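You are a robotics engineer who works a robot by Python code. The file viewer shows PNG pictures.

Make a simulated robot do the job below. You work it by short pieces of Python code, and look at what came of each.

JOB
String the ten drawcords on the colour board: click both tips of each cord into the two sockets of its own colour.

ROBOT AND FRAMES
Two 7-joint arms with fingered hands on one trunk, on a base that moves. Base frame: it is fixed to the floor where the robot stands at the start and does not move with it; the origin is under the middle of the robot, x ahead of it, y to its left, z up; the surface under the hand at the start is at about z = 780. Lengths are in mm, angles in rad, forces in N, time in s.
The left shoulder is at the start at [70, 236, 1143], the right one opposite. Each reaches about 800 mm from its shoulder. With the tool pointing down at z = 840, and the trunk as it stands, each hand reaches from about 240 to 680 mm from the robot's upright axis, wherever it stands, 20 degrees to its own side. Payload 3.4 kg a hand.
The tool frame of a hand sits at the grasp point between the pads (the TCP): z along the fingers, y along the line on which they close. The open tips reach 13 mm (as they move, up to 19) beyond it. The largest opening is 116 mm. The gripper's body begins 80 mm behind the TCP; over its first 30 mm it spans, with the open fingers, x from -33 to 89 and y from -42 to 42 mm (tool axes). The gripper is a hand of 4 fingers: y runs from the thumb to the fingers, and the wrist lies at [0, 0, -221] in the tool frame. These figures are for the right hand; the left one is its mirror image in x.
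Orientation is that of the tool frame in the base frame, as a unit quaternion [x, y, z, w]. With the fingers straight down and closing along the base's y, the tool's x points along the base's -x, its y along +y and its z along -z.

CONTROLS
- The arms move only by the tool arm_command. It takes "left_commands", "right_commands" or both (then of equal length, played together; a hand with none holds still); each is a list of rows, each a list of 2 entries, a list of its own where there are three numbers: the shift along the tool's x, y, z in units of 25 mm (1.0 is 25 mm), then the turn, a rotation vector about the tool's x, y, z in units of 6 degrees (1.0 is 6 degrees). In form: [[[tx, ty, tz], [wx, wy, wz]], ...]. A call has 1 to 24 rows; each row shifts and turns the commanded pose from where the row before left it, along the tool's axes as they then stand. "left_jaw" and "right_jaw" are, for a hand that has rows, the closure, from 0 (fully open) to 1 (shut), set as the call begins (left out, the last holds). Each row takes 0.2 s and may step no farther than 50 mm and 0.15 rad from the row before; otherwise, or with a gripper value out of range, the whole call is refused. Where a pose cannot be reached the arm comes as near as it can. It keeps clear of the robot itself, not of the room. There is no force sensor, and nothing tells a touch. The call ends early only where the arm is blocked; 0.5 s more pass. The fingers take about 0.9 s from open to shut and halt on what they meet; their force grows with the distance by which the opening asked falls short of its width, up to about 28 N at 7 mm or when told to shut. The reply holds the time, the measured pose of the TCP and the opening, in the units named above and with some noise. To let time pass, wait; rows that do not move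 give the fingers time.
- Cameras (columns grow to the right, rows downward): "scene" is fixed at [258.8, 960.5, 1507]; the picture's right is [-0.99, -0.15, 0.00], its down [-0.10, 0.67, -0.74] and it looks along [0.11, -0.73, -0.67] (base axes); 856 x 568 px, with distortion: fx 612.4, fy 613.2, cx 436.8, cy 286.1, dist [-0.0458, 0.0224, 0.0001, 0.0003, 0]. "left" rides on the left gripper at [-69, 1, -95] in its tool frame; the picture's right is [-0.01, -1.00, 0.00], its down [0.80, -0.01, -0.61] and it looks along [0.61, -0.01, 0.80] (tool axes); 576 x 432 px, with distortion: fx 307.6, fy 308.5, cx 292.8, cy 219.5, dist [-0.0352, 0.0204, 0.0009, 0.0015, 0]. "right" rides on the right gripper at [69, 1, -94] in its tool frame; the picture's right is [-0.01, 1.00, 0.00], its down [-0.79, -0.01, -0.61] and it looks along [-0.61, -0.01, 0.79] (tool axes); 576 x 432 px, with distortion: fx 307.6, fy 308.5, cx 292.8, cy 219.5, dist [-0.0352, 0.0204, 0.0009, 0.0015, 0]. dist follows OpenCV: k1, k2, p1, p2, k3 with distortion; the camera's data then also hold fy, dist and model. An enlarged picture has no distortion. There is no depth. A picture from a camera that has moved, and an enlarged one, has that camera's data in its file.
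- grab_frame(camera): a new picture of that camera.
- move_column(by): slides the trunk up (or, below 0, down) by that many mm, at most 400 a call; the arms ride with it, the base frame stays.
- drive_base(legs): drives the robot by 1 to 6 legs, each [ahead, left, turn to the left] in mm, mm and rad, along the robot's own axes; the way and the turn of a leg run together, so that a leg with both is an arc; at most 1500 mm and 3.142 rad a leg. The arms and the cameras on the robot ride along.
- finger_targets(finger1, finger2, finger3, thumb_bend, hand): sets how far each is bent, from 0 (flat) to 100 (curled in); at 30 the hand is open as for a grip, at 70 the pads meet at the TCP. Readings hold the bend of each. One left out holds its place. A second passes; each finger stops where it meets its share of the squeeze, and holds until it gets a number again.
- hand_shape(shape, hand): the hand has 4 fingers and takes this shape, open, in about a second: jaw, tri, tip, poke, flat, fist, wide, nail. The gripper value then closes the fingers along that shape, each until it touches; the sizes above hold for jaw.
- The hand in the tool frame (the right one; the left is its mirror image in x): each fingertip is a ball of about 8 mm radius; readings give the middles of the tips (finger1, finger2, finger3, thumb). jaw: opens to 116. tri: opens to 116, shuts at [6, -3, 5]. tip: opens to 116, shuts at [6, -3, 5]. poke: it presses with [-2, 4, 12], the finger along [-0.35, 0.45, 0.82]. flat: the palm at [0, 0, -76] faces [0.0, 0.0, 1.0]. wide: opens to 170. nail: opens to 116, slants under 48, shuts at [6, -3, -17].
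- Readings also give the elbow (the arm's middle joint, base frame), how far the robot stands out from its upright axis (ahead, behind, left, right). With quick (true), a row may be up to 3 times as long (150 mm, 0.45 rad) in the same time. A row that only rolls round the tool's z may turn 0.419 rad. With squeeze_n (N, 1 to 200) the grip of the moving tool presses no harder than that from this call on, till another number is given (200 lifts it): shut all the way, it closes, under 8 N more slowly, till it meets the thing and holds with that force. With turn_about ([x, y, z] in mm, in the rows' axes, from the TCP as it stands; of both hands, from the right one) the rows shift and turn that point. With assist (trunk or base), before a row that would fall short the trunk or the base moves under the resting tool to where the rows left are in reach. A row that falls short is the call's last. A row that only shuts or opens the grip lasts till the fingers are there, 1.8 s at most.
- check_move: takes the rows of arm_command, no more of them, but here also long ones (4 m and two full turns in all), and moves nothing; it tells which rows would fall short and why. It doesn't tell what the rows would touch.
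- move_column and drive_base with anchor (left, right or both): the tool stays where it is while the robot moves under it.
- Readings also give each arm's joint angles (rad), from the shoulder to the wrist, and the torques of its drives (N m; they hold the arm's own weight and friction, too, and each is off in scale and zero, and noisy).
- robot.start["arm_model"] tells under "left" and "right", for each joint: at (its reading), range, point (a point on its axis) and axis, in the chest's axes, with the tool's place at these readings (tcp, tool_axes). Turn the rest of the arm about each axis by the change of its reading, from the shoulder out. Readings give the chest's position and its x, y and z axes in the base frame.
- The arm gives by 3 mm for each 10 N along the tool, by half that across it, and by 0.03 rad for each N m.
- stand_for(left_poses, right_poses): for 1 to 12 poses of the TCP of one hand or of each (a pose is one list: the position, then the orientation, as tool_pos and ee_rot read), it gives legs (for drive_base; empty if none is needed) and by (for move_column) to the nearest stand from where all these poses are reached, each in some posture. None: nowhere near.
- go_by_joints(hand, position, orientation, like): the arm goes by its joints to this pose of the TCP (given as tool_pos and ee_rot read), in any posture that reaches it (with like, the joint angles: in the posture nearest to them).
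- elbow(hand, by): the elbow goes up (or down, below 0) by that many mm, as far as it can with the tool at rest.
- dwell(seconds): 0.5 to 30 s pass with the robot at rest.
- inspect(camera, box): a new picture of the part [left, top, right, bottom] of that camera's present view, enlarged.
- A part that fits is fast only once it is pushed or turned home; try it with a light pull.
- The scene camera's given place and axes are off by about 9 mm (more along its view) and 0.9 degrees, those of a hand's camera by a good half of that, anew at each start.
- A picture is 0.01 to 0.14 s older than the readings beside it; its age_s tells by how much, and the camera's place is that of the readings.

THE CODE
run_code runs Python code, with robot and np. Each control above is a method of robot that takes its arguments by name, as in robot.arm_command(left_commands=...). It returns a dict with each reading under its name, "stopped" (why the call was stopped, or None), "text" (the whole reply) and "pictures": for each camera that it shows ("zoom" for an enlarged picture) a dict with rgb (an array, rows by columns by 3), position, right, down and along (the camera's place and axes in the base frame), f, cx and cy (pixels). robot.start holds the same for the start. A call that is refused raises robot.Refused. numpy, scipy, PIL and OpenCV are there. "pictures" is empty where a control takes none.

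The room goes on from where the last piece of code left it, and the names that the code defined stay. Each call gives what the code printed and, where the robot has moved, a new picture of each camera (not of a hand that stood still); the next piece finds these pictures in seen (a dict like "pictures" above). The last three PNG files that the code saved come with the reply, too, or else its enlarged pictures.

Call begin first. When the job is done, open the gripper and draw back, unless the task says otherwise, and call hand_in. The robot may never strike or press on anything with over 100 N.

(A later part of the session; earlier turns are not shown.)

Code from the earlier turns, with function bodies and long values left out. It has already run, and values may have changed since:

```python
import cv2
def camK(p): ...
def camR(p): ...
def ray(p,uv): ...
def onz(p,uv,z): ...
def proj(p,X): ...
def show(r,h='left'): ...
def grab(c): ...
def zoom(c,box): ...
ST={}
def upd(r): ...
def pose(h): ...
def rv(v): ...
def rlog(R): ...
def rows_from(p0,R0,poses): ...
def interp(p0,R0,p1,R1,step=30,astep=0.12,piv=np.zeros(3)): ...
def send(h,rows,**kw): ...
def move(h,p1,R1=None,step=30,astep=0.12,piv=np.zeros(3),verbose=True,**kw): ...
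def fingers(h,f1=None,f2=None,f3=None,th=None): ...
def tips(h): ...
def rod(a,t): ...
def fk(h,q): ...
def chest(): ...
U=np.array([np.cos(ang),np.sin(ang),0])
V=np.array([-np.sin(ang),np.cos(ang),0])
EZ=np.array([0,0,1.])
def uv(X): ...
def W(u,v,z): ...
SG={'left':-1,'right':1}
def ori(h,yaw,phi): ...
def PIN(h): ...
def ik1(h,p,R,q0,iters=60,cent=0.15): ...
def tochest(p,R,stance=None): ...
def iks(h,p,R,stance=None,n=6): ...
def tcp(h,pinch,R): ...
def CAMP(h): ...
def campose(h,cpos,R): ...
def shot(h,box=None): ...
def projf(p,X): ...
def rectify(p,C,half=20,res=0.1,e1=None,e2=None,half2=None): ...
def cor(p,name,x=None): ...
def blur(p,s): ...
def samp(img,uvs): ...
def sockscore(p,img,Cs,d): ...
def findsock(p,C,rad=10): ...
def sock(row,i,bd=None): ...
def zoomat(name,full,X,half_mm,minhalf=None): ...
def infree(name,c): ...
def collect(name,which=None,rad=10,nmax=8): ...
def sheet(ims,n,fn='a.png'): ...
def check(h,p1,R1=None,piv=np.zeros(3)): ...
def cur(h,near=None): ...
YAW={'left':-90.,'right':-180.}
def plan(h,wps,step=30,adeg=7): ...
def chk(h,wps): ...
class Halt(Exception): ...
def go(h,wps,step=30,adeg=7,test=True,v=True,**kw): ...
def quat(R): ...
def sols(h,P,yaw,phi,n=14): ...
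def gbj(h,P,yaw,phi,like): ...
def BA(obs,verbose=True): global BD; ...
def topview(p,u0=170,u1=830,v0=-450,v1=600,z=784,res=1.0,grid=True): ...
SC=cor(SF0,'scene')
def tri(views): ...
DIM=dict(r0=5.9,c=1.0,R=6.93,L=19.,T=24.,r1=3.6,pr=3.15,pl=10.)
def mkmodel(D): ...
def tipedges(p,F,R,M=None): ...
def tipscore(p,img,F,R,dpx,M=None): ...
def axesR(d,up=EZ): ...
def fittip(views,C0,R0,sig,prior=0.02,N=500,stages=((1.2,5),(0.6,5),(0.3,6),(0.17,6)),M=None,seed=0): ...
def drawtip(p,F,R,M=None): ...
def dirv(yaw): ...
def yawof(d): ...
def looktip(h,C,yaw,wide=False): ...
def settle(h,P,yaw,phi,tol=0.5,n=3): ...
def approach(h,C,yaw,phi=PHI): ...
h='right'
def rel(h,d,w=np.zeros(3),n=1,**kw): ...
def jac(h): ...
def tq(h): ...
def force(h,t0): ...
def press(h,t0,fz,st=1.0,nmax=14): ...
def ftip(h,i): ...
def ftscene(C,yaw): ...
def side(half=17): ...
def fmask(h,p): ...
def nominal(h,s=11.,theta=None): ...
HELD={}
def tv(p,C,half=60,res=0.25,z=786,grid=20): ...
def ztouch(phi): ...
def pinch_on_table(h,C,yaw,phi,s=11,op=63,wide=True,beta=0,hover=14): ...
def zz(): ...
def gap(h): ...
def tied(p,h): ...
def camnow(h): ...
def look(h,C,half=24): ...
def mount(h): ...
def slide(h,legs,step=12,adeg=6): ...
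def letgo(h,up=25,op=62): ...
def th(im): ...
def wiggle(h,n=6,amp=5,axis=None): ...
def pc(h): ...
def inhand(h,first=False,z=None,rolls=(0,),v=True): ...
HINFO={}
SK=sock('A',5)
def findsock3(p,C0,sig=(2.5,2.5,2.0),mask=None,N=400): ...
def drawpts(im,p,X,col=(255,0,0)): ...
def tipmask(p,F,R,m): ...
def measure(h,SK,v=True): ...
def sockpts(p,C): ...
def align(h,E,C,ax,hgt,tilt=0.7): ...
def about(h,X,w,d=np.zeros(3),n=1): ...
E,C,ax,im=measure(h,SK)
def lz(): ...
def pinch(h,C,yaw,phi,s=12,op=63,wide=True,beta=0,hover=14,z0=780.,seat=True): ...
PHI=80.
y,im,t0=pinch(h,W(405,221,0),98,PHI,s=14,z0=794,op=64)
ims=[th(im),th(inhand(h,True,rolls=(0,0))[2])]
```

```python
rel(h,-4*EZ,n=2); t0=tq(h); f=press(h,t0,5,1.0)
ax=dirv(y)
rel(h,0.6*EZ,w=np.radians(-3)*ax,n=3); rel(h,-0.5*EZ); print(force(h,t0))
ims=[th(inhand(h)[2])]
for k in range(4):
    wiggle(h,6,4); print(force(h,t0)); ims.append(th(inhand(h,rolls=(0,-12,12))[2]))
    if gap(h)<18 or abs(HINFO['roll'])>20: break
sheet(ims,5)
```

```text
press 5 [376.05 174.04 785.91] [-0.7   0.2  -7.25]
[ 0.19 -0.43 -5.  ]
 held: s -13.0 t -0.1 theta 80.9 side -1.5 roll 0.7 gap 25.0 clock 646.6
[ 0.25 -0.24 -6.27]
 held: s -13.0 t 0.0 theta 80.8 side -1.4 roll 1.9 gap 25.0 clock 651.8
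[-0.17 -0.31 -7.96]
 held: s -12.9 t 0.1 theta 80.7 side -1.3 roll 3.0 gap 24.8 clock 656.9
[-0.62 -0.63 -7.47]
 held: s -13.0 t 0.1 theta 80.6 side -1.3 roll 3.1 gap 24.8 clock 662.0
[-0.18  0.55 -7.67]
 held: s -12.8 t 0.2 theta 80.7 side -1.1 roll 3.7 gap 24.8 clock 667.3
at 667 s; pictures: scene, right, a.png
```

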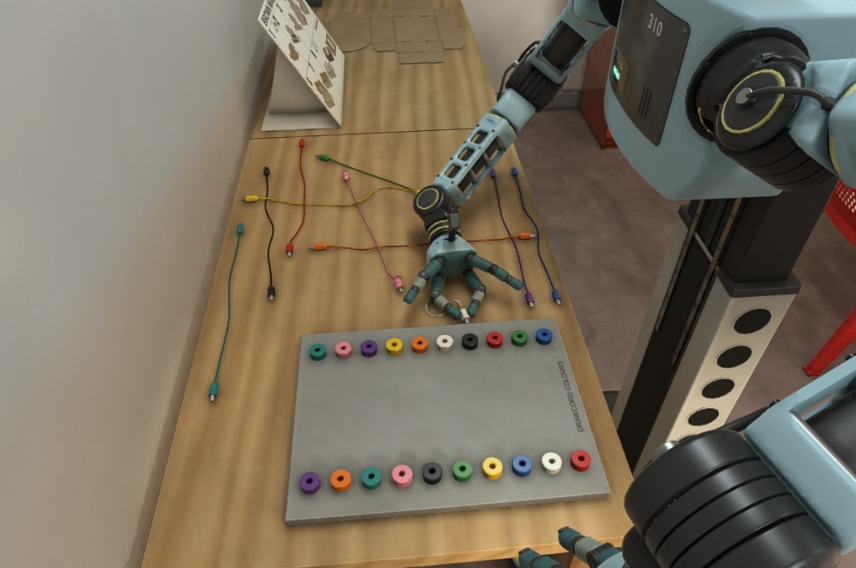

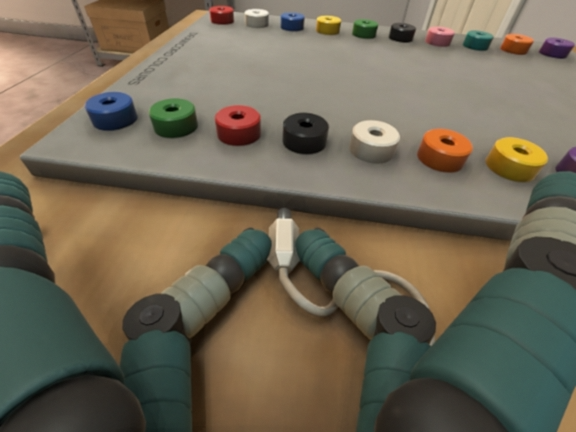

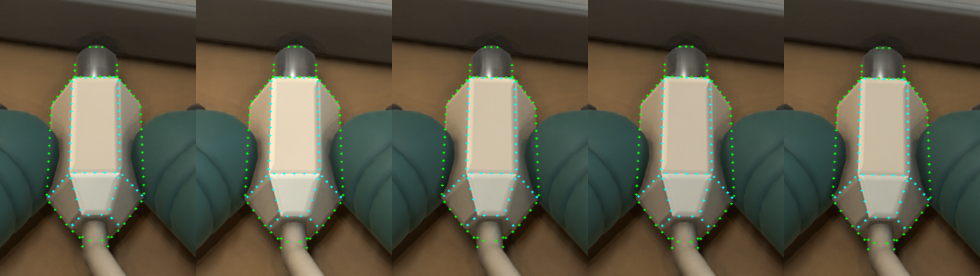

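```python
rel(h,1.0*EZ); ims=[]
for k in range(9):
    rel(h,1.5*ax); f=force(h,t0)
    if k>=2:
        ims.append(th(inhand(h,rolls=(0,12))[2])); print('   ',f)
        if gap(h)<18 or HINFO['s']>-7.5: break
sheet(ims,7)
```

```text
held: s -12.6 t 0.3 theta 80.6 side -0.6 roll 3.8 gap 24.8 clock 669.0
    [-1.06  3.2  -5.62]
 held: s -12.4 t 0.2 theta 80.7 side -0.5 roll 3.9 gap 24.8 clock 669.6
    [-0.57  3.13 -5.81]
 held: s -12.2 t -0.0 theta 81.3 side -0.6 roll 5.0 gap 25.7 clock 670.1
    [-0.36  1.54 -1.87]
 held: s -12.0 t -0.2 theta 81.2 side -0.4 roll 5.0 gap 25.7 clock 670.5
    [-0.39  6.07 -5.8 ]
 held: s -11.8 t -0.1 theta 81.0 side -0.4 roll 4.7 gap 25.7 clock 671.0
    [-0.27  8.15 -6.31]
 held: s -11.8 t -0.1 theta 81.0 side -0.4 roll 4.6 gap 25.2 clock 671.4
    [-0.39  8.61 -4.12]
 held: s -11.5 t 0.2 theta 80.8 side -0.5 roll 4.8 gap 24.8 clock 671.9
    [-1.37  9.96 -6.48]
at 672 s; pictures: scene, right, a.png
```

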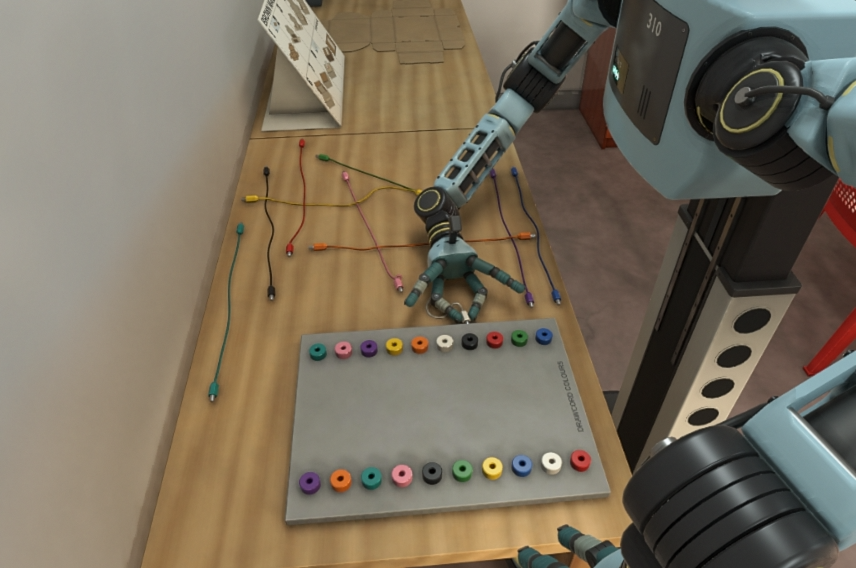

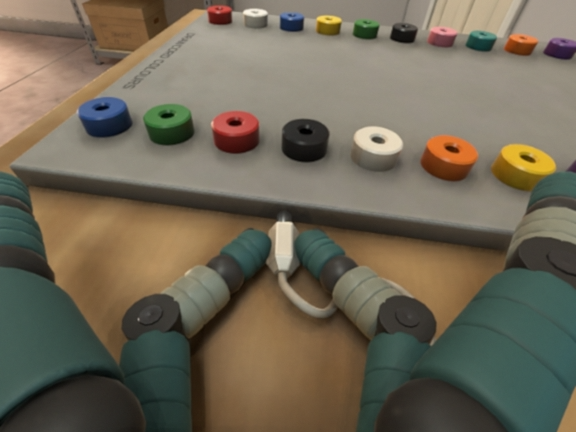

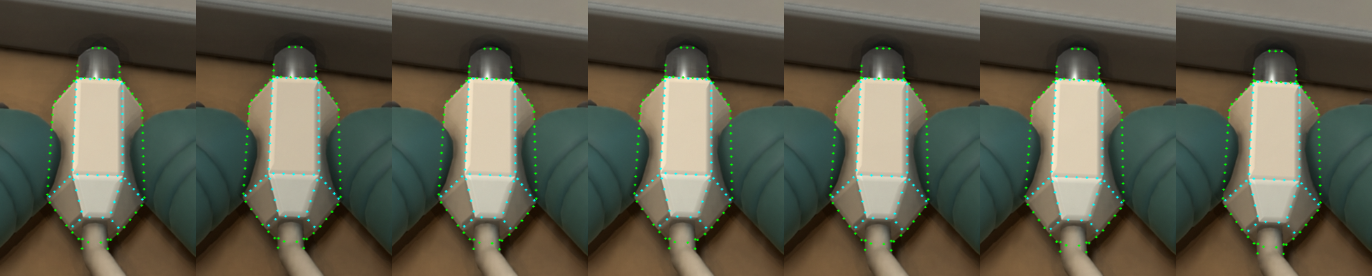

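```python
ims=[]
for k in range(6):
    rel(h,1.2*ax); f=force(h,t0)
    ims.append(th(inhand(h,rolls=(0,12))[2])); print('   ',f)
    if gap(h)<18 or HINFO['s']>-7 or f[1]>16: break
sheet(ims,6)
```

```text
held: s -10.8 t 0.4 theta 80.4 side -0.6 roll 4.9 gap 25.3 clock 672.3
    [ 0.39 10.37 -7.  ]
 held: s -7.7 t 0.3 theta 80.4 side -0.7 roll 8.8 gap 23.8 clock 673.0
    [-0.7   8.19 -5.98]
 held: s -7.2 t -0.1 theta 80.7 side -1.0 roll 10.2 gap 23.8 clock 673.4
    [-0.24  9.32 -6.98]
 held: s -5.8 t -0.5 theta 80.3 side -1.8 roll 17.0 gap 23.8 clock 674.0
    [ 0.09  8.03 -4.07]
at 674 s; pictures: scene, right, a.png
```

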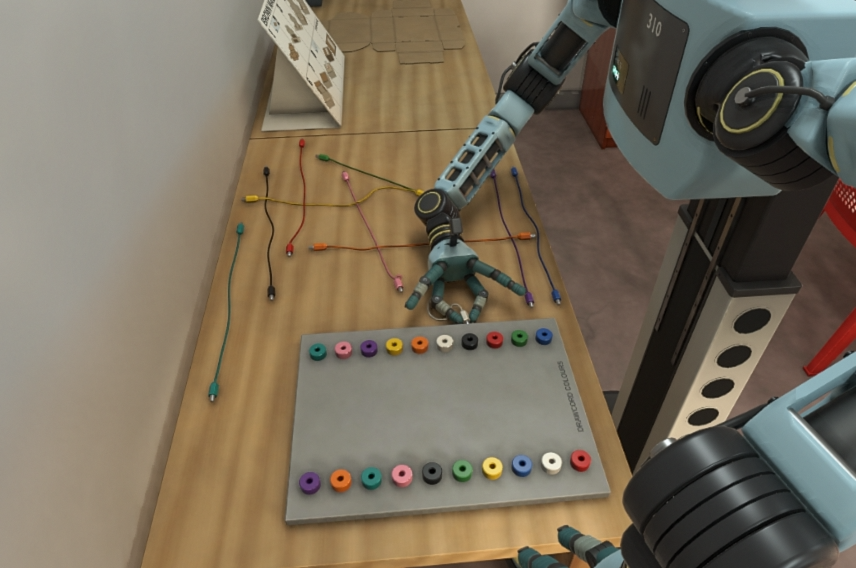

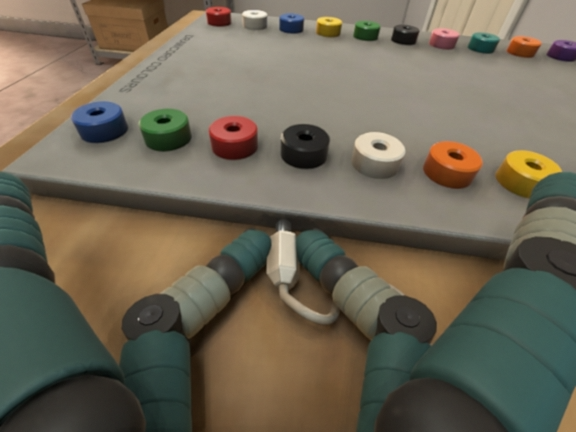

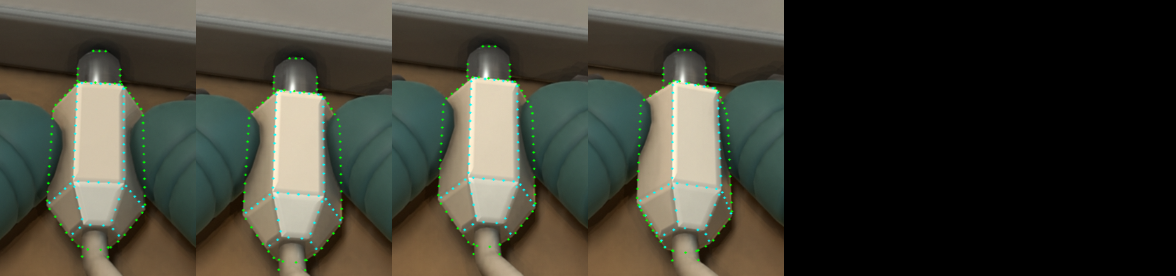

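```python
rel(h,-7*ax,n=2); fingers(h,f2=63,f3=63); rel(h,10*EZ,w=np.radians(3)*ax,n=2)
def boardcheck(which=(('B',0),('B',9))):
    out=[]
    for r_,i in which:
        z=zoomat('scene',SC,sock(r_,i),26); C,sc=findsock(z,sock(r_,i),4); out.append(uv(C-sock(r_,i))[:2])
    print(' board shift',np.array(out).ravel())
boardcheck()
PHI=77.5
C=cur(h)[0]-4*ax
go(h,[(W(*uv(C)[:2],803),y,PHI)],v=False)
y,im,t0=pinch(h,C,y,PHI,s=17,beta=-5.5)
ims=[th(im),th(inhand(h,True,rolls=(5,5))[2])]
sheet(ims,2)
```

```text
board shift [ 0.08 -0.02  0.02  0.08]
 tip front [375.06 191.57 787.07] yaw 99.1 pitch -0.7 roll 0.1 score 6.53
 tip front [373.88 190.58 786.67] yaw 98.7 pitch -0.8 roll -0.1 score 6.94
 press 4 [378.21 176.18 788.37] [-2.5  -2.55 -6.2 ]
 closed [-19.4   8.9   2.9 -17.9 -16.6   4.9] [-0.79  0.09 -4.91]
 press 3 [377.82 175.03 787.97] [ -0.33   0.94 -14.49]
 held: s -18.2 t 1.4 theta 77.1 side 5.9 roll 5.9 gap 25.7 clock 687.9
at 688 s; pictures: scene, right, a.png
```

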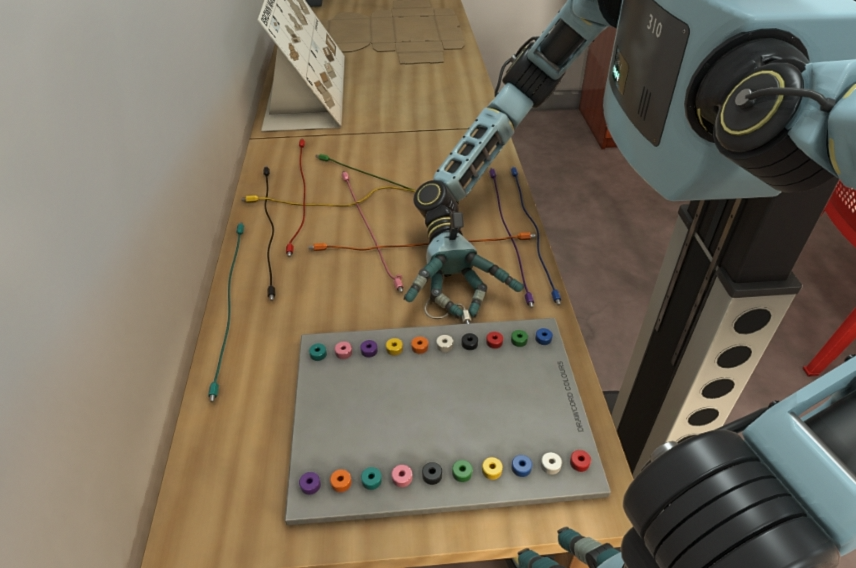

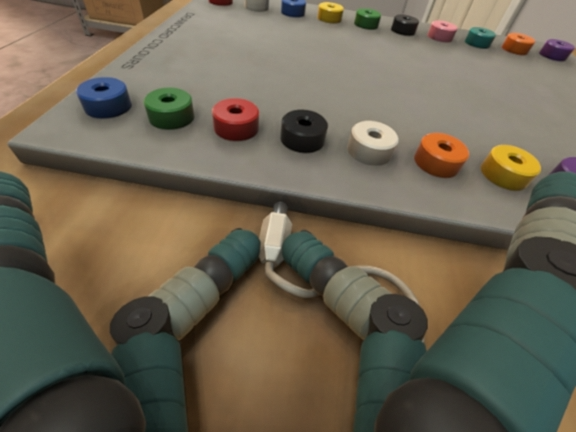

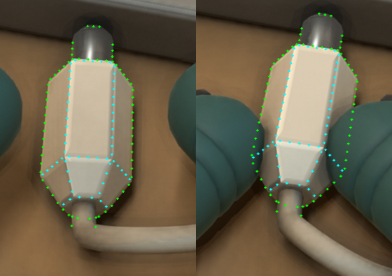

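```python
def wallroll(h,t0,smax=-9.5,nmax=22,target=24):
    ims=[]; P,R=pose(h); ax=R@HELD[h][1][:,0]; ax[2]=0; ax/=np.linalg.norm(ax); log=[]
    for k in range(nmax):
        rel(h,1.2*ax); f=force(h,t0)
        sgn=np.sign(HINFO['roll'])
        F,Rw,im=inhand(h,rolls=(0,10*sgn),v=False); ims.append(th(im))
        log.append('s%.1f t%.1f r%.0f F%.0f/%.0f'%(HINFO['s'],HINFO['t'],HINFO['roll'],f[1],f[2]))
        if gap(h)<18 or HINFO['s']>smax or abs(HINFO['roll'])>target or abs(f[1])>17: break
    print(' | '.join(log)); return ims
ims=wallroll(h,t0)
sheet(ims[-6:],6)
```

```text
s-18.4 t1.7 r6 F-2/-1 | s-18.3 t1.7 r6 F1/-4 | s-17.8 t1.3 r6 F3/-5 | s-18.1 t1.5 r6 F2/-3 | s-18.0 t1.6 r5 F5/-3 | s-17.5 t1.7 r6 F7/-4 | s-17.7 t1.8 r6 F8/-7 | s-17.0 t1.7 r6 F8/-5 | s-15.2 t1.9 r5 F9/-5 | s-14.3 t1.8 r6 F9/-5 | s-13.0 t1.8 r5 F10/-8 | s-12.2 t1.6 r5 F11/-8 | s-10.2 t1.9 r6 F10/-6 | s-9.3 t2.1 r6 F10/-8
at 694 s; pictures: scene, right, a.png
```

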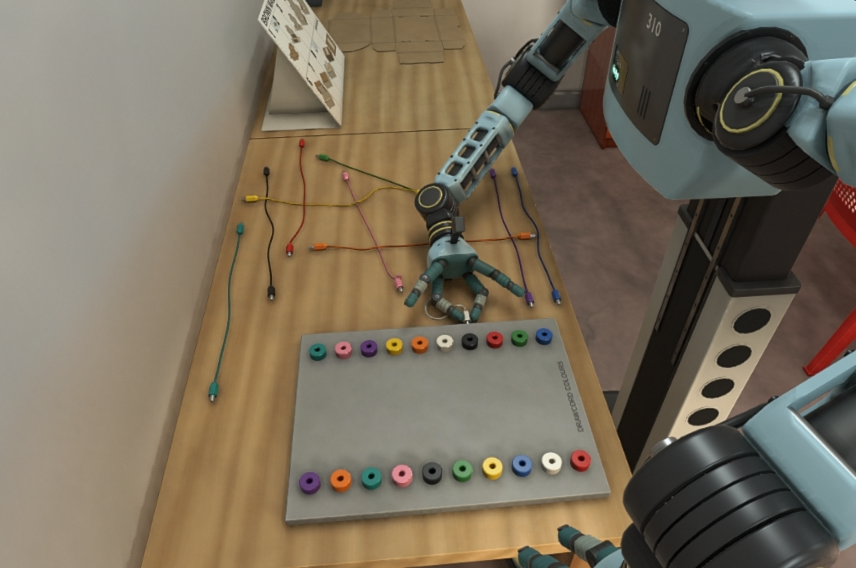

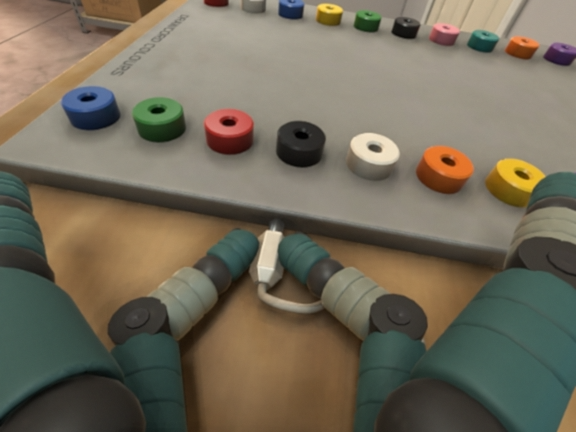

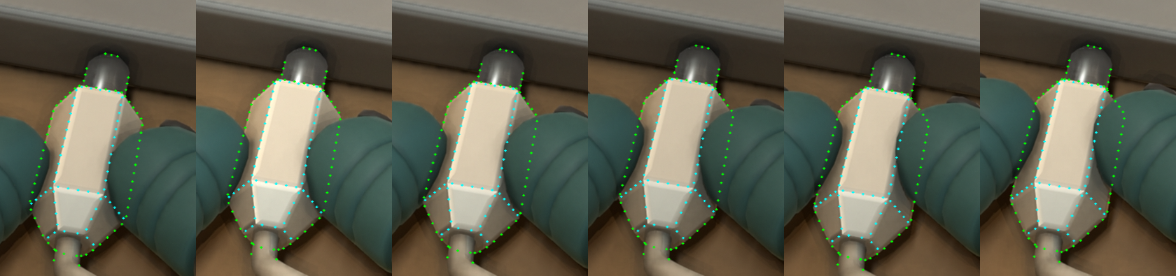

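```python
def pinch(h,C,yaw,phi,s=12,op=63,wide=True,hover=12,z0=780.,seat=True):
    C=np.array(C,float); C[2]=z0+6.5
    Fg,Rg,y,im=looktip(h,C,yaw,wide)
    G=Fg-s*Rg[:,0]; G[2]=z0+6+hover
    fingers(h,f2=op,f3=op)
    go(h,[(G,y,phi)],step=15,v=False)
    Fg,Rg,y2,im=looktip(h,Fg-10*Rg[:,0],y)
    G=Fg-s*Rg[:,0]; P=cur(h)[0]; d=G-P; d[2]=max(ztouch(phi),786)-780+z0+2.5-P[2]
    w=rlog(ori(h,y2,phi)@pose(h)[1].T)
    rel(h,d,w=w,n=2); YAW[h]=y2; t0=tq(h)
    f=press(h,t0,6,1.0); rel(h,(-f[2]/3.3+0.5)*EZ)
    z=look(h,G,22); Fg,Rg,sc,mu=fittip([z],Fg-10*Rg[:,0],Rg,[1.5,1.5,1,2,2,3],N=300,stages=((0.8,4),(0.4,5),(0.2,7)))
    P,R=pose(h); d=Fg-s*Rg[:,0]-(P+R@(pc(h)+np.array([0,LAT[h],0]))); d[2]=0; print(' fine',uv(d))
    if np.linalg.norm(d)>0.6: rel(h,d)
    fingers(h,f2=74,f3=74); print(' closed',tips(h)[1:3].ravel(),force(h,t0))
    if seat: rel(h,-0.8*EZ); f=press(h,t0,11,1.0); rel(h,(-f[2]/3.3-1.2)*EZ)
    return y2,im,t0
LAT={'left':0.,'right':0.}
ax=dirv(92); rel(h,-7*ax,n=2); fingers(h,f2=63,f3=63); rel(h,10*EZ,n=2)
PHI=80.
C=cur(h)[0]
go(h,[(W(*uv(C)[:2],803),92,PHI)],v=False)
y,im,t0=pinch(h,C,90,PHI,s=17)
ims=[th(im),th(inhand(h,True,rolls=(0,0))[2])]
rel(h,0.6*EZ,w=np.radians(-3)*dirv(y),n=3); rel(h,-0.5*EZ); ims.append(th(inhand(h)[2]))
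HINFO['roll']=max(HINFO['roll'],0.1)
ims+=wallroll(h,t0)[-4:]
sheet(ims,7)
```

```text
tip front [375.38 193.44 786.91] yaw 92.3 pitch -0.3 roll 0.1 score 6.76
 tip front [374.66 192.36 786.6 ] yaw 92.4 pitch -0.5 roll 0.0 score 7.23
 press 5 [377.29 174.68 785.51] [-2.77  1.12 -8.88]
 fine [-0.75 -0.01  0.  ]
 closed [-19.2  11.1   4.  -18.9 -13.6   4. ] [-1.86 -1.31 -1.8 ]
 press 3 [376.35 175.3  786.11] [ -2.66  -1.04 -11.73]
 held: s -18.0 t 0.0 theta 80.8 side 2.0 roll 0.4 gap 24.4 clock 706.9
 held: s -18.1 t 0.3 theta 80.8 side 2.3 roll 1.8 gap 24.4 clock 708.2
s-18.2 t0.3 r2 F2/-8 | s-18.0 t0.2 r3 F1/-7 | s-17.9 t0.2 r3 F6/-8 | s-17.7 t0.3 r3 F7/-9 | s-17.2 t0.1 r3 F9/-9 | s-16.9 t0.1 r3 F10/-10 | s-16.3 t0.1 r3 F14/-11 | s-16.0 t0.2 r3 F12/-10 | s-16.2 t0.3 r3 F16/-11 | s-15.4 t0.4 r3 F16/-11 | s-14.3 t0.3 r3 F16/-12 | s-12.4 t0.3 r4 F16/-11 | s-11.6 t0.3 r3 F16/-11 | s-10.7 t0.4 r3 F16/-12 | s-9.0 t0.3 r4 F16/-12
at 715 s; pictures: scene, right, a.png
```

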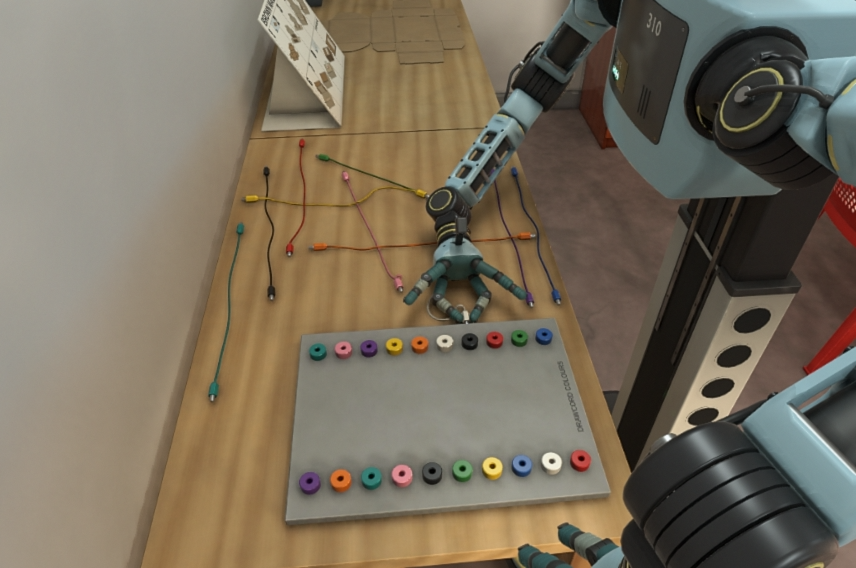

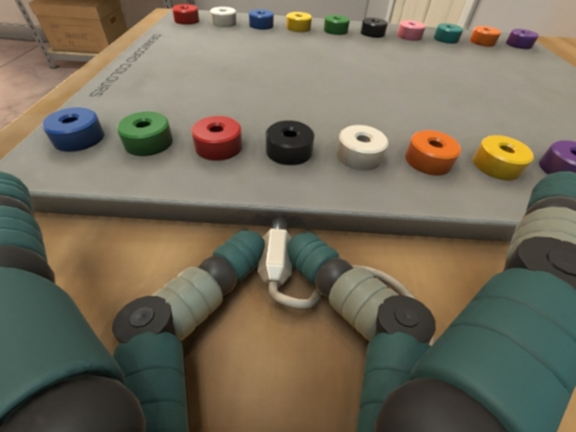

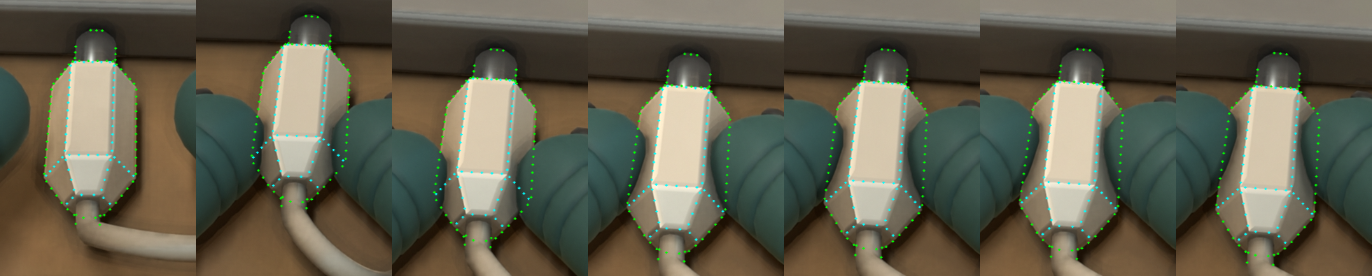

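```python
rel(h,-12*V+1.5*EZ,w=np.radians(3)*dirv(y),n=3); YAW[h]=92
print(force(h,t0)); inhand(h)
slide(h,[(420,172,65),(455,172,38)],step=8,adeg=3)
F,Rw,im=inhand(h)
def edgev(u): return 204.5+(u-440)*0.0064
z=look(h,W(470,200,792),40); im2=z['rgb'].copy()
drawpts(im2,z,[W(u,edgev(u),794) for u in range(430,520,6)]); drawpts(im2,z,[W(u,edgev(u),780) for u in range(430,520,6)],(0,0,255))
sheet([im[:,130:450],im2],2)
```

```text
[-2.38 -3.16 -1.35]
 held: s -9.2 t 0.3 theta 80.8 side 2.2 roll 5.2 gap 25.2 clock 715.6
 slid [419.53 171.68 787.1 ] gap 19.3
 slid [455.85 171.11 787.71] gap 19.3
 held: s -9.4 t -0.0 theta 77.5 side 8.7 roll 5.4 gap 19.3 clock 720.8
at 721 s; pictures: scene, right, a.png
```

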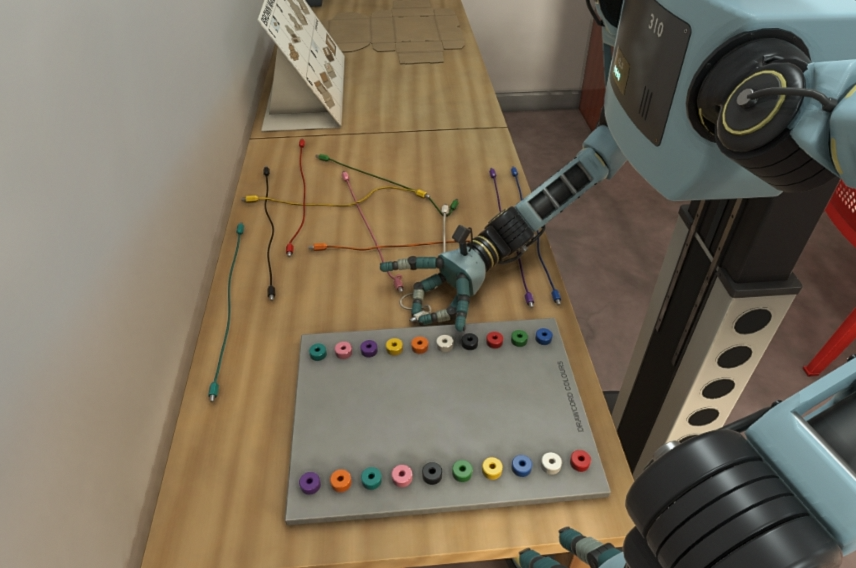

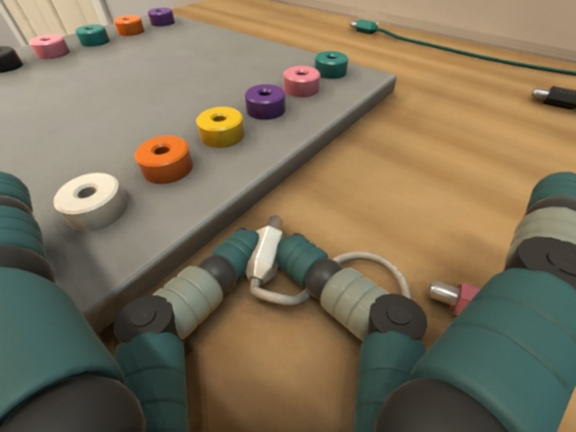

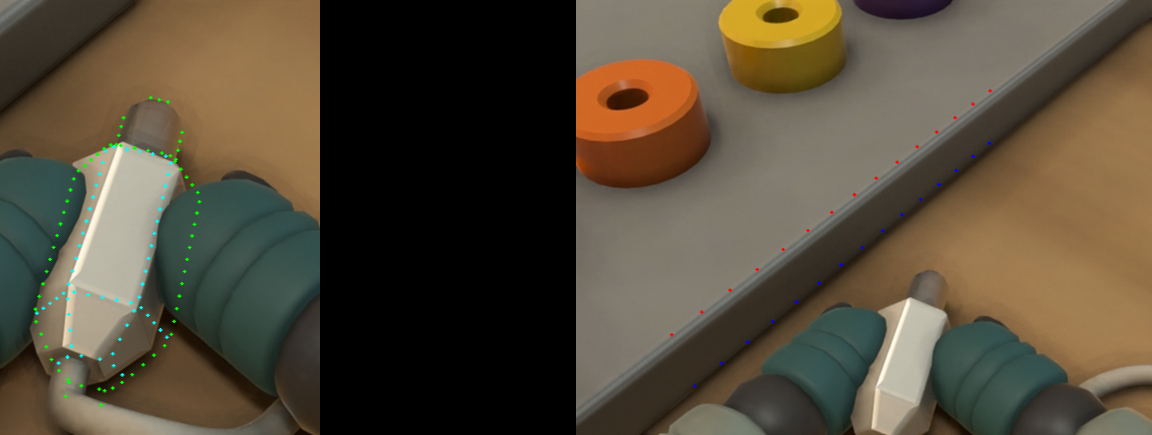

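```python
print(tips(h))
fingers(h,f2=63,f3=62); rel(h,10*EZ,n=2)
CLOSE=70.5
import types
def pinch(h,C,yaw,phi,s=12,op=63,wide=True,hover=12,z0=780.,seat=True):
    C=np.array(C,float); C[2]=z0+6.5
    Fg,Rg,y,im=looktip(h,C,yaw,wide)
    G=Fg-s*Rg[:,0]; G[2]=z0+6+hover
    fingers(h,f2=op,f3=op)
    go(h,[(G,y,phi)],step=15,v=False)
    Fg,Rg,y2,im=looktip(h,Fg-10*Rg[:,0],y)
    G=Fg-s*Rg[:,0]; P=cur(h)[0]; d=G-P; d[2]=max(ztouch(phi),786)-780+z0+2.5-P[2]
    w=rlog(ori(h,y2,phi)@pose(h)[1].T)
    rel(h,d,w=w,n=2); YAW[h]=y2; t0=tq(h)
    f=press(h,t0,6,1.0); rel(h,(-f[2]/3.3+0.5)*EZ)
    z=look(h,G,22); Fg,Rg,sc,mu=fittip([z],Fg-10*Rg[:,0],Rg,[1.5,1.5,1,2,2,3],N=300,stages=((0.8,4),(0.4,5),(0.2,7)))
    P,R=pose(h); d=Fg-s*Rg[:,0]-(P+R@(pc(h)+np.array([0,LAT[h],0]))); d[2]=0
    if np.linalg.norm(d)>0.6: rel(h,d)
    fingers(h,f2=CLOSE,f3=CLOSE); print(' fine',uv(d)[:2],'closed',tips(h)[1:3].ravel(),force(h,t0))
    if seat: rel(h,-0.8*EZ); f=press(h,t0,11,1.0); rel(h,(-f[2]/3.3-1.2)*EZ)
    return y2,im,t0
C=W(452,176,786.5)
y,im,t0=pinch(h,C,28,PHI,s=12)
ims=[th(im),th(inhand(h,True,rolls=(0,0))[2])]
sheet(ims,2)
```

```text
[[ 19.3  91.6 -11.4]
 [-19.3   4.7   0.7]
 [-19.  -14.6   5.3]
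 [ 19.5 -91.5 -11. ]]
 tip front [462.76 173.67 786.84] yaw 35.4 pitch -0.4 roll 0.9 score 5.77
 tip front [462.97 174.33 787.39] yaw 35.3 pitch 0.1 roll 0.4 score 6.32
 press 6 [452.83 167.25 785.12] [-3.26 -2.27 -7.82]
 fine [ 0.47 -0.06] closed [-18.9  15.1   4.9 -18.6 -18.5   6.1] [-1.99  0.17 -2.73]
 press 3 [452.24 166.61 785.92] [ -3.33   0.11 -11.28]
 held: s -12.1 t -0.2 theta 81.1 side 2.0 roll 0.3 gap 33.4 clock 732.5
at 732 s; pictures: scene, right, a.png
```

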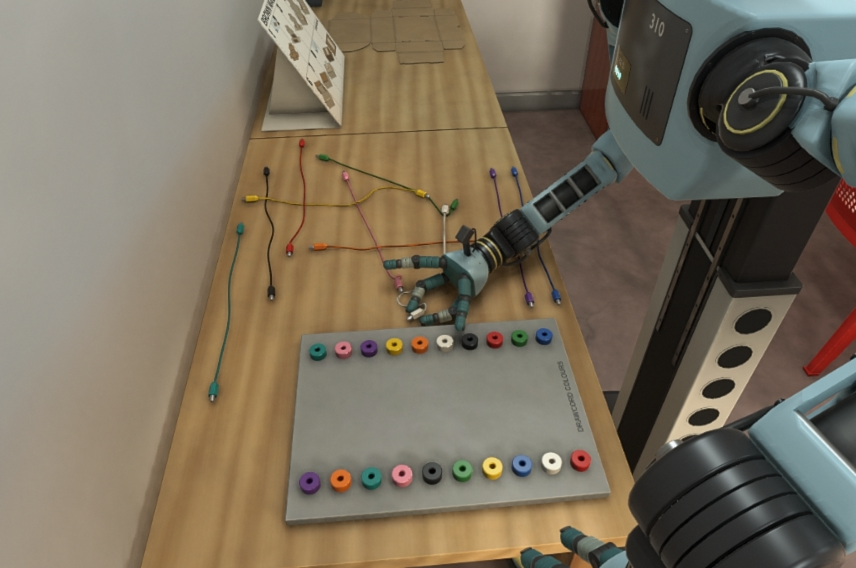

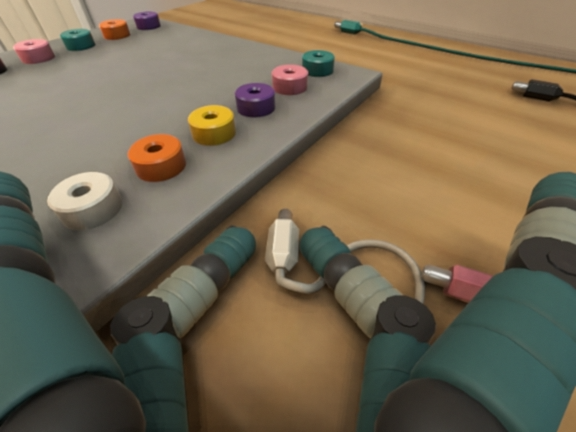

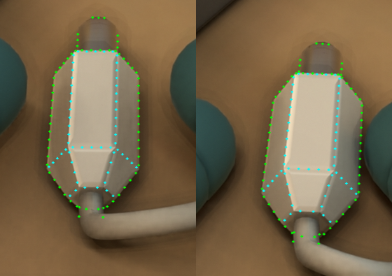

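```python
def closef(h,gmax=27.0,up=0.6,tgt=None):
    tgt=CLOSE if tgt is None else tgt
    for k in range(5):
        fingers(h,f2=tgt,f3=tgt)
        if gap(h)<gmax: break
        if up: rel(h,up*EZ)
    print(' closed',k,tips(h)[1:3].ravel())
def seat(h):
    rel(h,-0.8*EZ); t0=tq(h); f=press(h,t0,8,1.0); rel(h,(-f[2]/3.3-0.8)*EZ)
rel(h,1.5*EZ); closef(h); seat(h)
F,Rw,im=inhand(h,True,rolls=(0,0)); ims=[th(im)]
def heldw(h): P,R=pose(h); return P+R@HELD[h][0], R@HELD[h][1]
def to_edge(h,u,yaw=38,d0=3.0):
    rel(h,18*EZ,n=4)
    F,Rw,im=inhand(h); Q=F-10*Rw[:,0]
    if gap(h)<20: raise Halt('lost')
    y=yawof(Rw[:,0]); y+=360*np.round((yaw-y)/360); T=W(u,edgev(u)+d0,Q[2])
    about(h,Q,np.radians(yaw-y)*EZ,T-Q,n=int(np.ceil(max(np.linalg.norm(T-Q)/6,abs(yaw-y)/2)))); YAW[h]=yaw
    F,Rw,im=inhand(h); Q=F-10*Rw[:,0]; print(' Q',uv(Q),'yaw %.1f'%yawof(Rw[:,0]))
    z=look(h,Q+10*Rw[:,0],36); im2=drawtip(z,F,Rw)
    drawpts(im2,z,[W(uu,edgev(uu),794) for uu in np.arange(u-40,u+60,5)])
    return im2,z
im2,z=to_edge(h,465)
sheet([im2],1)
```

```text
closed 1 [-19.1  10.9   6.  -19.6 -13.6   7.8]
 press 4 [452.73 167.72 785.82] [  2.18   1.28 -11.8 ]
 held: s -10.9 t -0.3 theta 80.4 side 6.7 roll -0.0 gap 25.2 clock 737.8
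 held: s -11.3 t -0.1 theta 81.3 side 6.8 roll -0.4 gap 25.3 clock 739.2
 held: s -11.3 t -0.1 theta 81.5 side 6.5 roll -0.4 gap 25.3 clock 741.1
 Q [466.28 208.4  800.  ] yaw 38.2
at 741 s; pictures: scene, right, a.png
```

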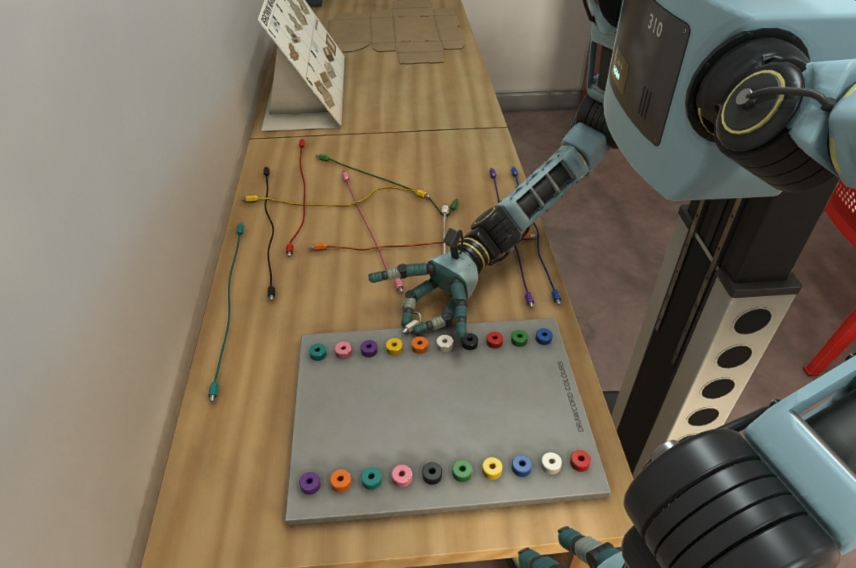

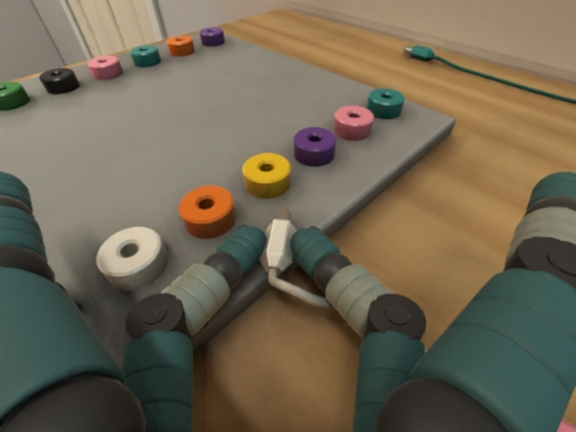

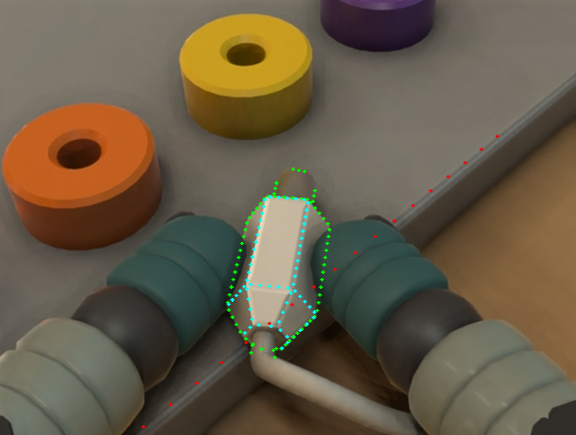

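```python
rel(h,-0.5*EZ); t0=tq(h); f=press(h,t0,5,1.0); rel(h,(-f[2]/3.3-0.3)*EZ)
fingers(h,f2=63.5,f3=63.5); rel(h,5*EZ)
F,Rw=heldw(h); C=F-10*Rw[:,0]; C[2]=800.5
Fg,Rg,y,im=looktip(h,C,38); ims=[im[:,130:450]]
def rolled(h,yaw,phi,beta): return rv(np.radians(beta)*dirv(yaw))@ori(h,yaw,phi)
def moveR(h,Pn,R1,step=8,adeg=4):
    P,R=pose(h); w=rlog(R1@R.T); d=np.array(Pn)-(P+R@PIN(h))
    rel(h,d,w=w,n=int(np.ceil(max(1,np.linalg.norm(d)/step,np.degrees(np.linalg.norm(w))/adeg))))
G=Fg-14*Rg[:,0]; BETA=20; PHI2=75
moveR(h,W(*uv(G)[:2],808),rolled(h,y,PHI2,BETA)); print(uv(ftip(h,1)),uv(ftip(h,2)),uv(ftip(h,0)),uv(ftip(h,3)))
Fg,Rg,y,im=looktip(h,Fg-10*Rg[:,0],y); ims.append(im[:,130:450])
sheet(ims,2)
```

```text
press 3 [464.74 205.03 799.61] [ 1.48  2.33 -7.89]
 tip front [473.61 214.4  800.1 ] yaw 40.7 pitch -1.2 roll 0.1 score 6.20
[474.33 191.   801.76] [451.35 218.15 814.26] [524.32 124.65 815.16] [412.02 254.97 877.86]
 tip front [473.43 212.79 800.49] yaw 41.1 pitch -1.1 roll -0.1 score 6.91
at 747 s; pictures: scene, right, a.png
```

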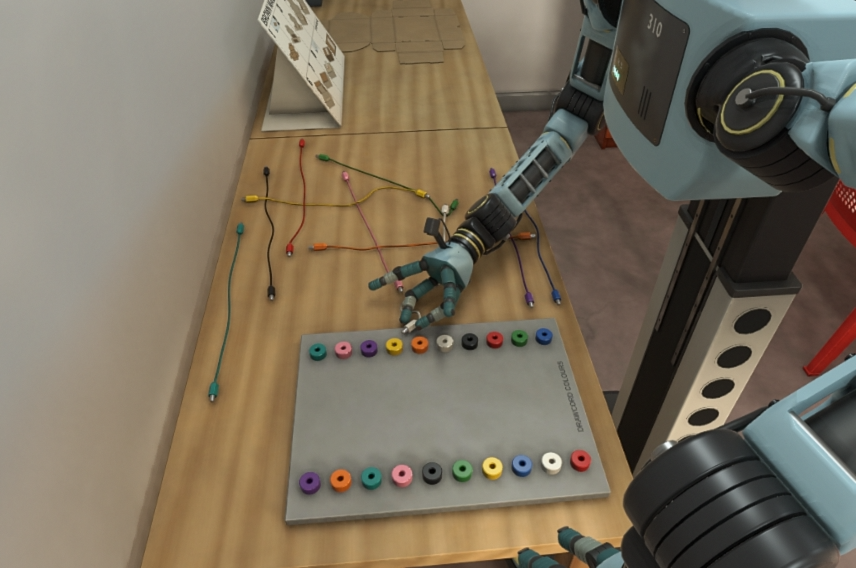

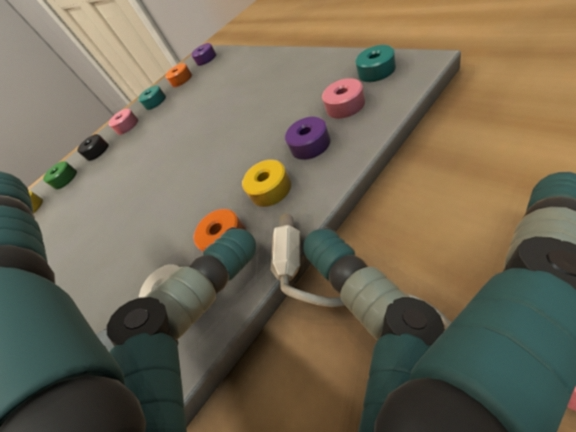

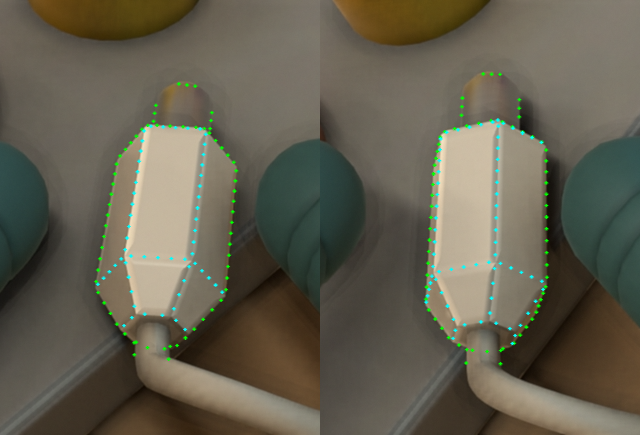

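```python
def finealign(h,Fg,Rg,s,toff=-0.7):
    z=look(h,Fg-10*Rg[:,0],22); Fg,Rg,sc,mu=fittip([z],Fg-10*Rg[:,0],Rg,[1.5,1.5,1.2,2,2,3],N=300,stages=((0.8,4),(0.4,5),(0.2,7)))
    P,R=pose(h); up=R@np.array([SG[h],0,0.]); up-=Rg[:,0]*(up@Rg[:,0]); up/=np.linalg.norm(up)
    d=Fg-s*Rg[:,0]+toff*up-(P+R@pc(h))
    return Fg,Rg,d,drawtip(z,Fg,Rg)
t0=tq(h)
for k in range(3):
    Fg,Rg,d,im=finealign(h,Fg,Rg,14); print(uv(d),force(h,t0))
    if np.linalg.norm(d)<0.6: break
    rel(h,d,n=2)
closef(h,up=0,tgt=71)
P,R=pose(h); HELD[h]=(R.T@(Fg-P),R.T@Rg)
ims=[th(im),th(inhand(h,rolls=(0,-10,10))[2])]
rel(h,15*EZ,n=3); ims.append(th(inhand(h,rolls=(0,-10,10))[2]))
sheet([cv2.resize(i,None,fx=1.3,fy=1.3) for i in ims],3)
```

```text
[-0.08 -0.74 -7.95] [0. 0. 0.]
[-0.24 -0.75 -1.74] [ 0.38  0.71 -0.58]
[ 0.5   0.36 -0.52] [ 0.27  0.73 -0.63]
 closed 0 [-18.4   8.6   5.2 -18.9 -14.2   7.1]
 held: s -13.5 t -2.3 theta 73.9 side 5.2 roll -27.1 gap 22.8 clock 750.0
 held: s -14.1 t -1.9 theta 76.0 side 8.6 roll -26.9 gap 23.8 clock 751.1
at 751 s; pictures: scene, right, a.png
```

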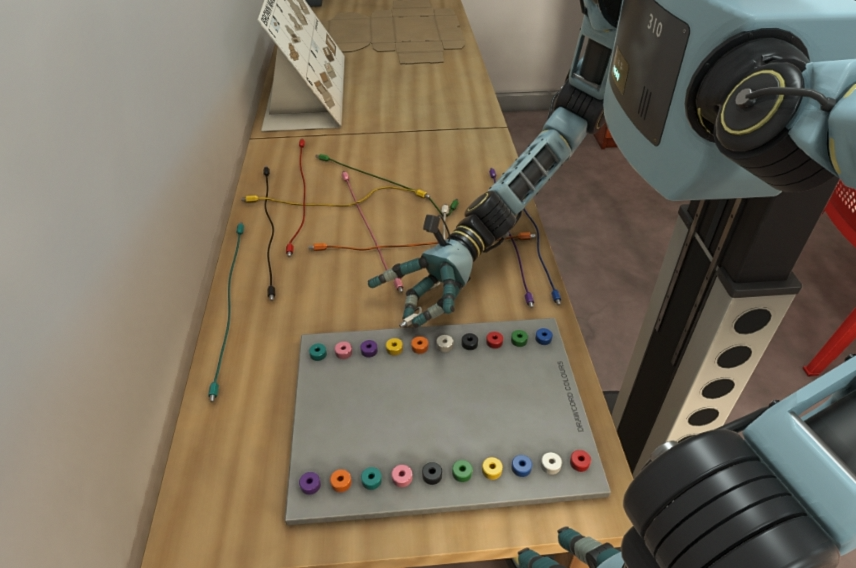

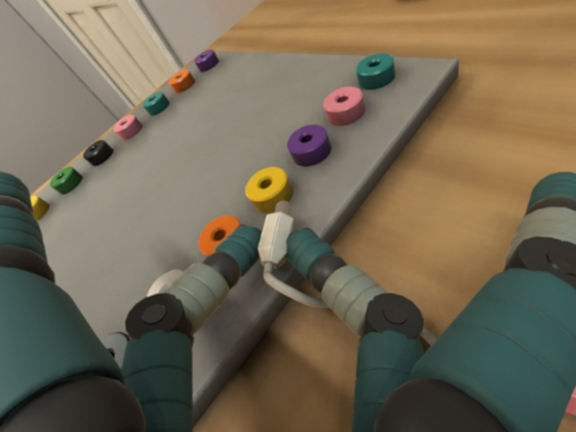

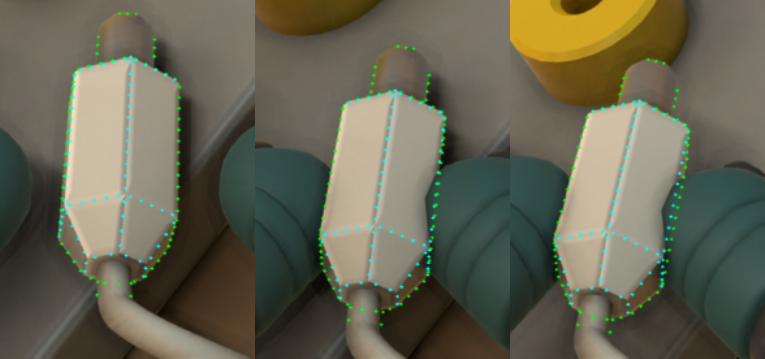

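```python
fingers(h,f2=74,f3=74); print(tips(h)[1:3].ravel()); ims=[th(inhand(h)[2])]
def upright(h,yaw):
    "hand orientation with the held tip pin-down, pinch axis as for camera-side yaw"
    Rt=HELD[h][1]; d=Rt[:,0]; yv=np.array([0,1.,0]); yv-=d*(yv@d); yv/=np.linalg.norm(yv)
    yw=ori(h,yaw,0)[:,1]
    A=np.stack([d,yv,np.cross(d,yv)],1); B=np.stack([-EZ,yw,np.cross(-EZ,yw)],1); return B@A.T
def carry(h,wps,step=7,adeg=2.5):
    "wps: [(pinch point, R)]"
    p0,R0=pose(h); ps=[]; pa,Ra=p0,R0
    for Pn,R1 in wps:
        p1=np.array(Pn)-R1@PIN(h); ps+=interp(pa,Ra,p1,R1,step,np.radians(adeg),PIN(h)); pa,Ra=p1,R1
    k=max(1,int(np.ceil(len(ps)/20))); sub=ps[::-1][::k][::-1]
    t=robot.check_move(**{h+'_commands':rows_from(p0,R0,sub)})['text'].split('\n')[0]
    if not t.startswith('every'): raise Halt(t)
    rows=rows_from(p0,R0,ps)
    for i in range(0,len(rows),24):
        r=upd(robot.arm_command(**{h+'_commands':rows[i:i+24]}))
        if r['stopped'] or 'out of reach' in r['text']: raise Halt(r['text'][-600:])
    YAW[h]=cur(h,YAW[h])[1]; print(' at',uv(cur(h)[0]),'q',np.array(ST[h+'_joint angles']),'gap %.1f'%gap(h))
def over(h,SK,R1,hgt):
    Ft,Rt=HELD[h]; return SK+hgt*EZ-R1@(Ft+10*Rt[:,0]-PIN(h))
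SK=sock('A',5); R1=upright(h,45)
carry(h,[(W(450,205,850),ori(h,42,55)),(over(h,SK,R1,14),R1)])
E,C,ax,im=measure(h,SK); ims.append(im[:,130:450])
sheet(ims,2)
```

```text
[-18.2   9.8   4.2 -18.6 -14.    6.9]
 held: s -13.8 t -1.8 theta 75.9 side 8.2 roll -27.0 gap 23.8 clock 752.0
Traceback (most recent call last):
  File "code73", line 24, in <module>
    carry(h,[(W(450,205,850),ori(h,42,55)),(over(h,SK,R1,14),R1)])
    ~~~~~^^^^^^^^^^^^^^^^^^^^^^^^^^^^^^^^^^^^^^^^^^^^^^^^^^^^^^^^^
  File "code73", line 15, in carry
    if not t.startswith('every'): raise Halt(t)
                                  ^^^^^^^^^^^^^
Halt: right hand would fall short: row 15 (row 15: the arm would meet the robot's body; short by 5.0 mm and 0.087 rad; another posture of the arm reaches the last pose; with assist the robot looks for a place from which the rows are in reach)
at 752 s; pictures: scene, 1393_zoom.png
```

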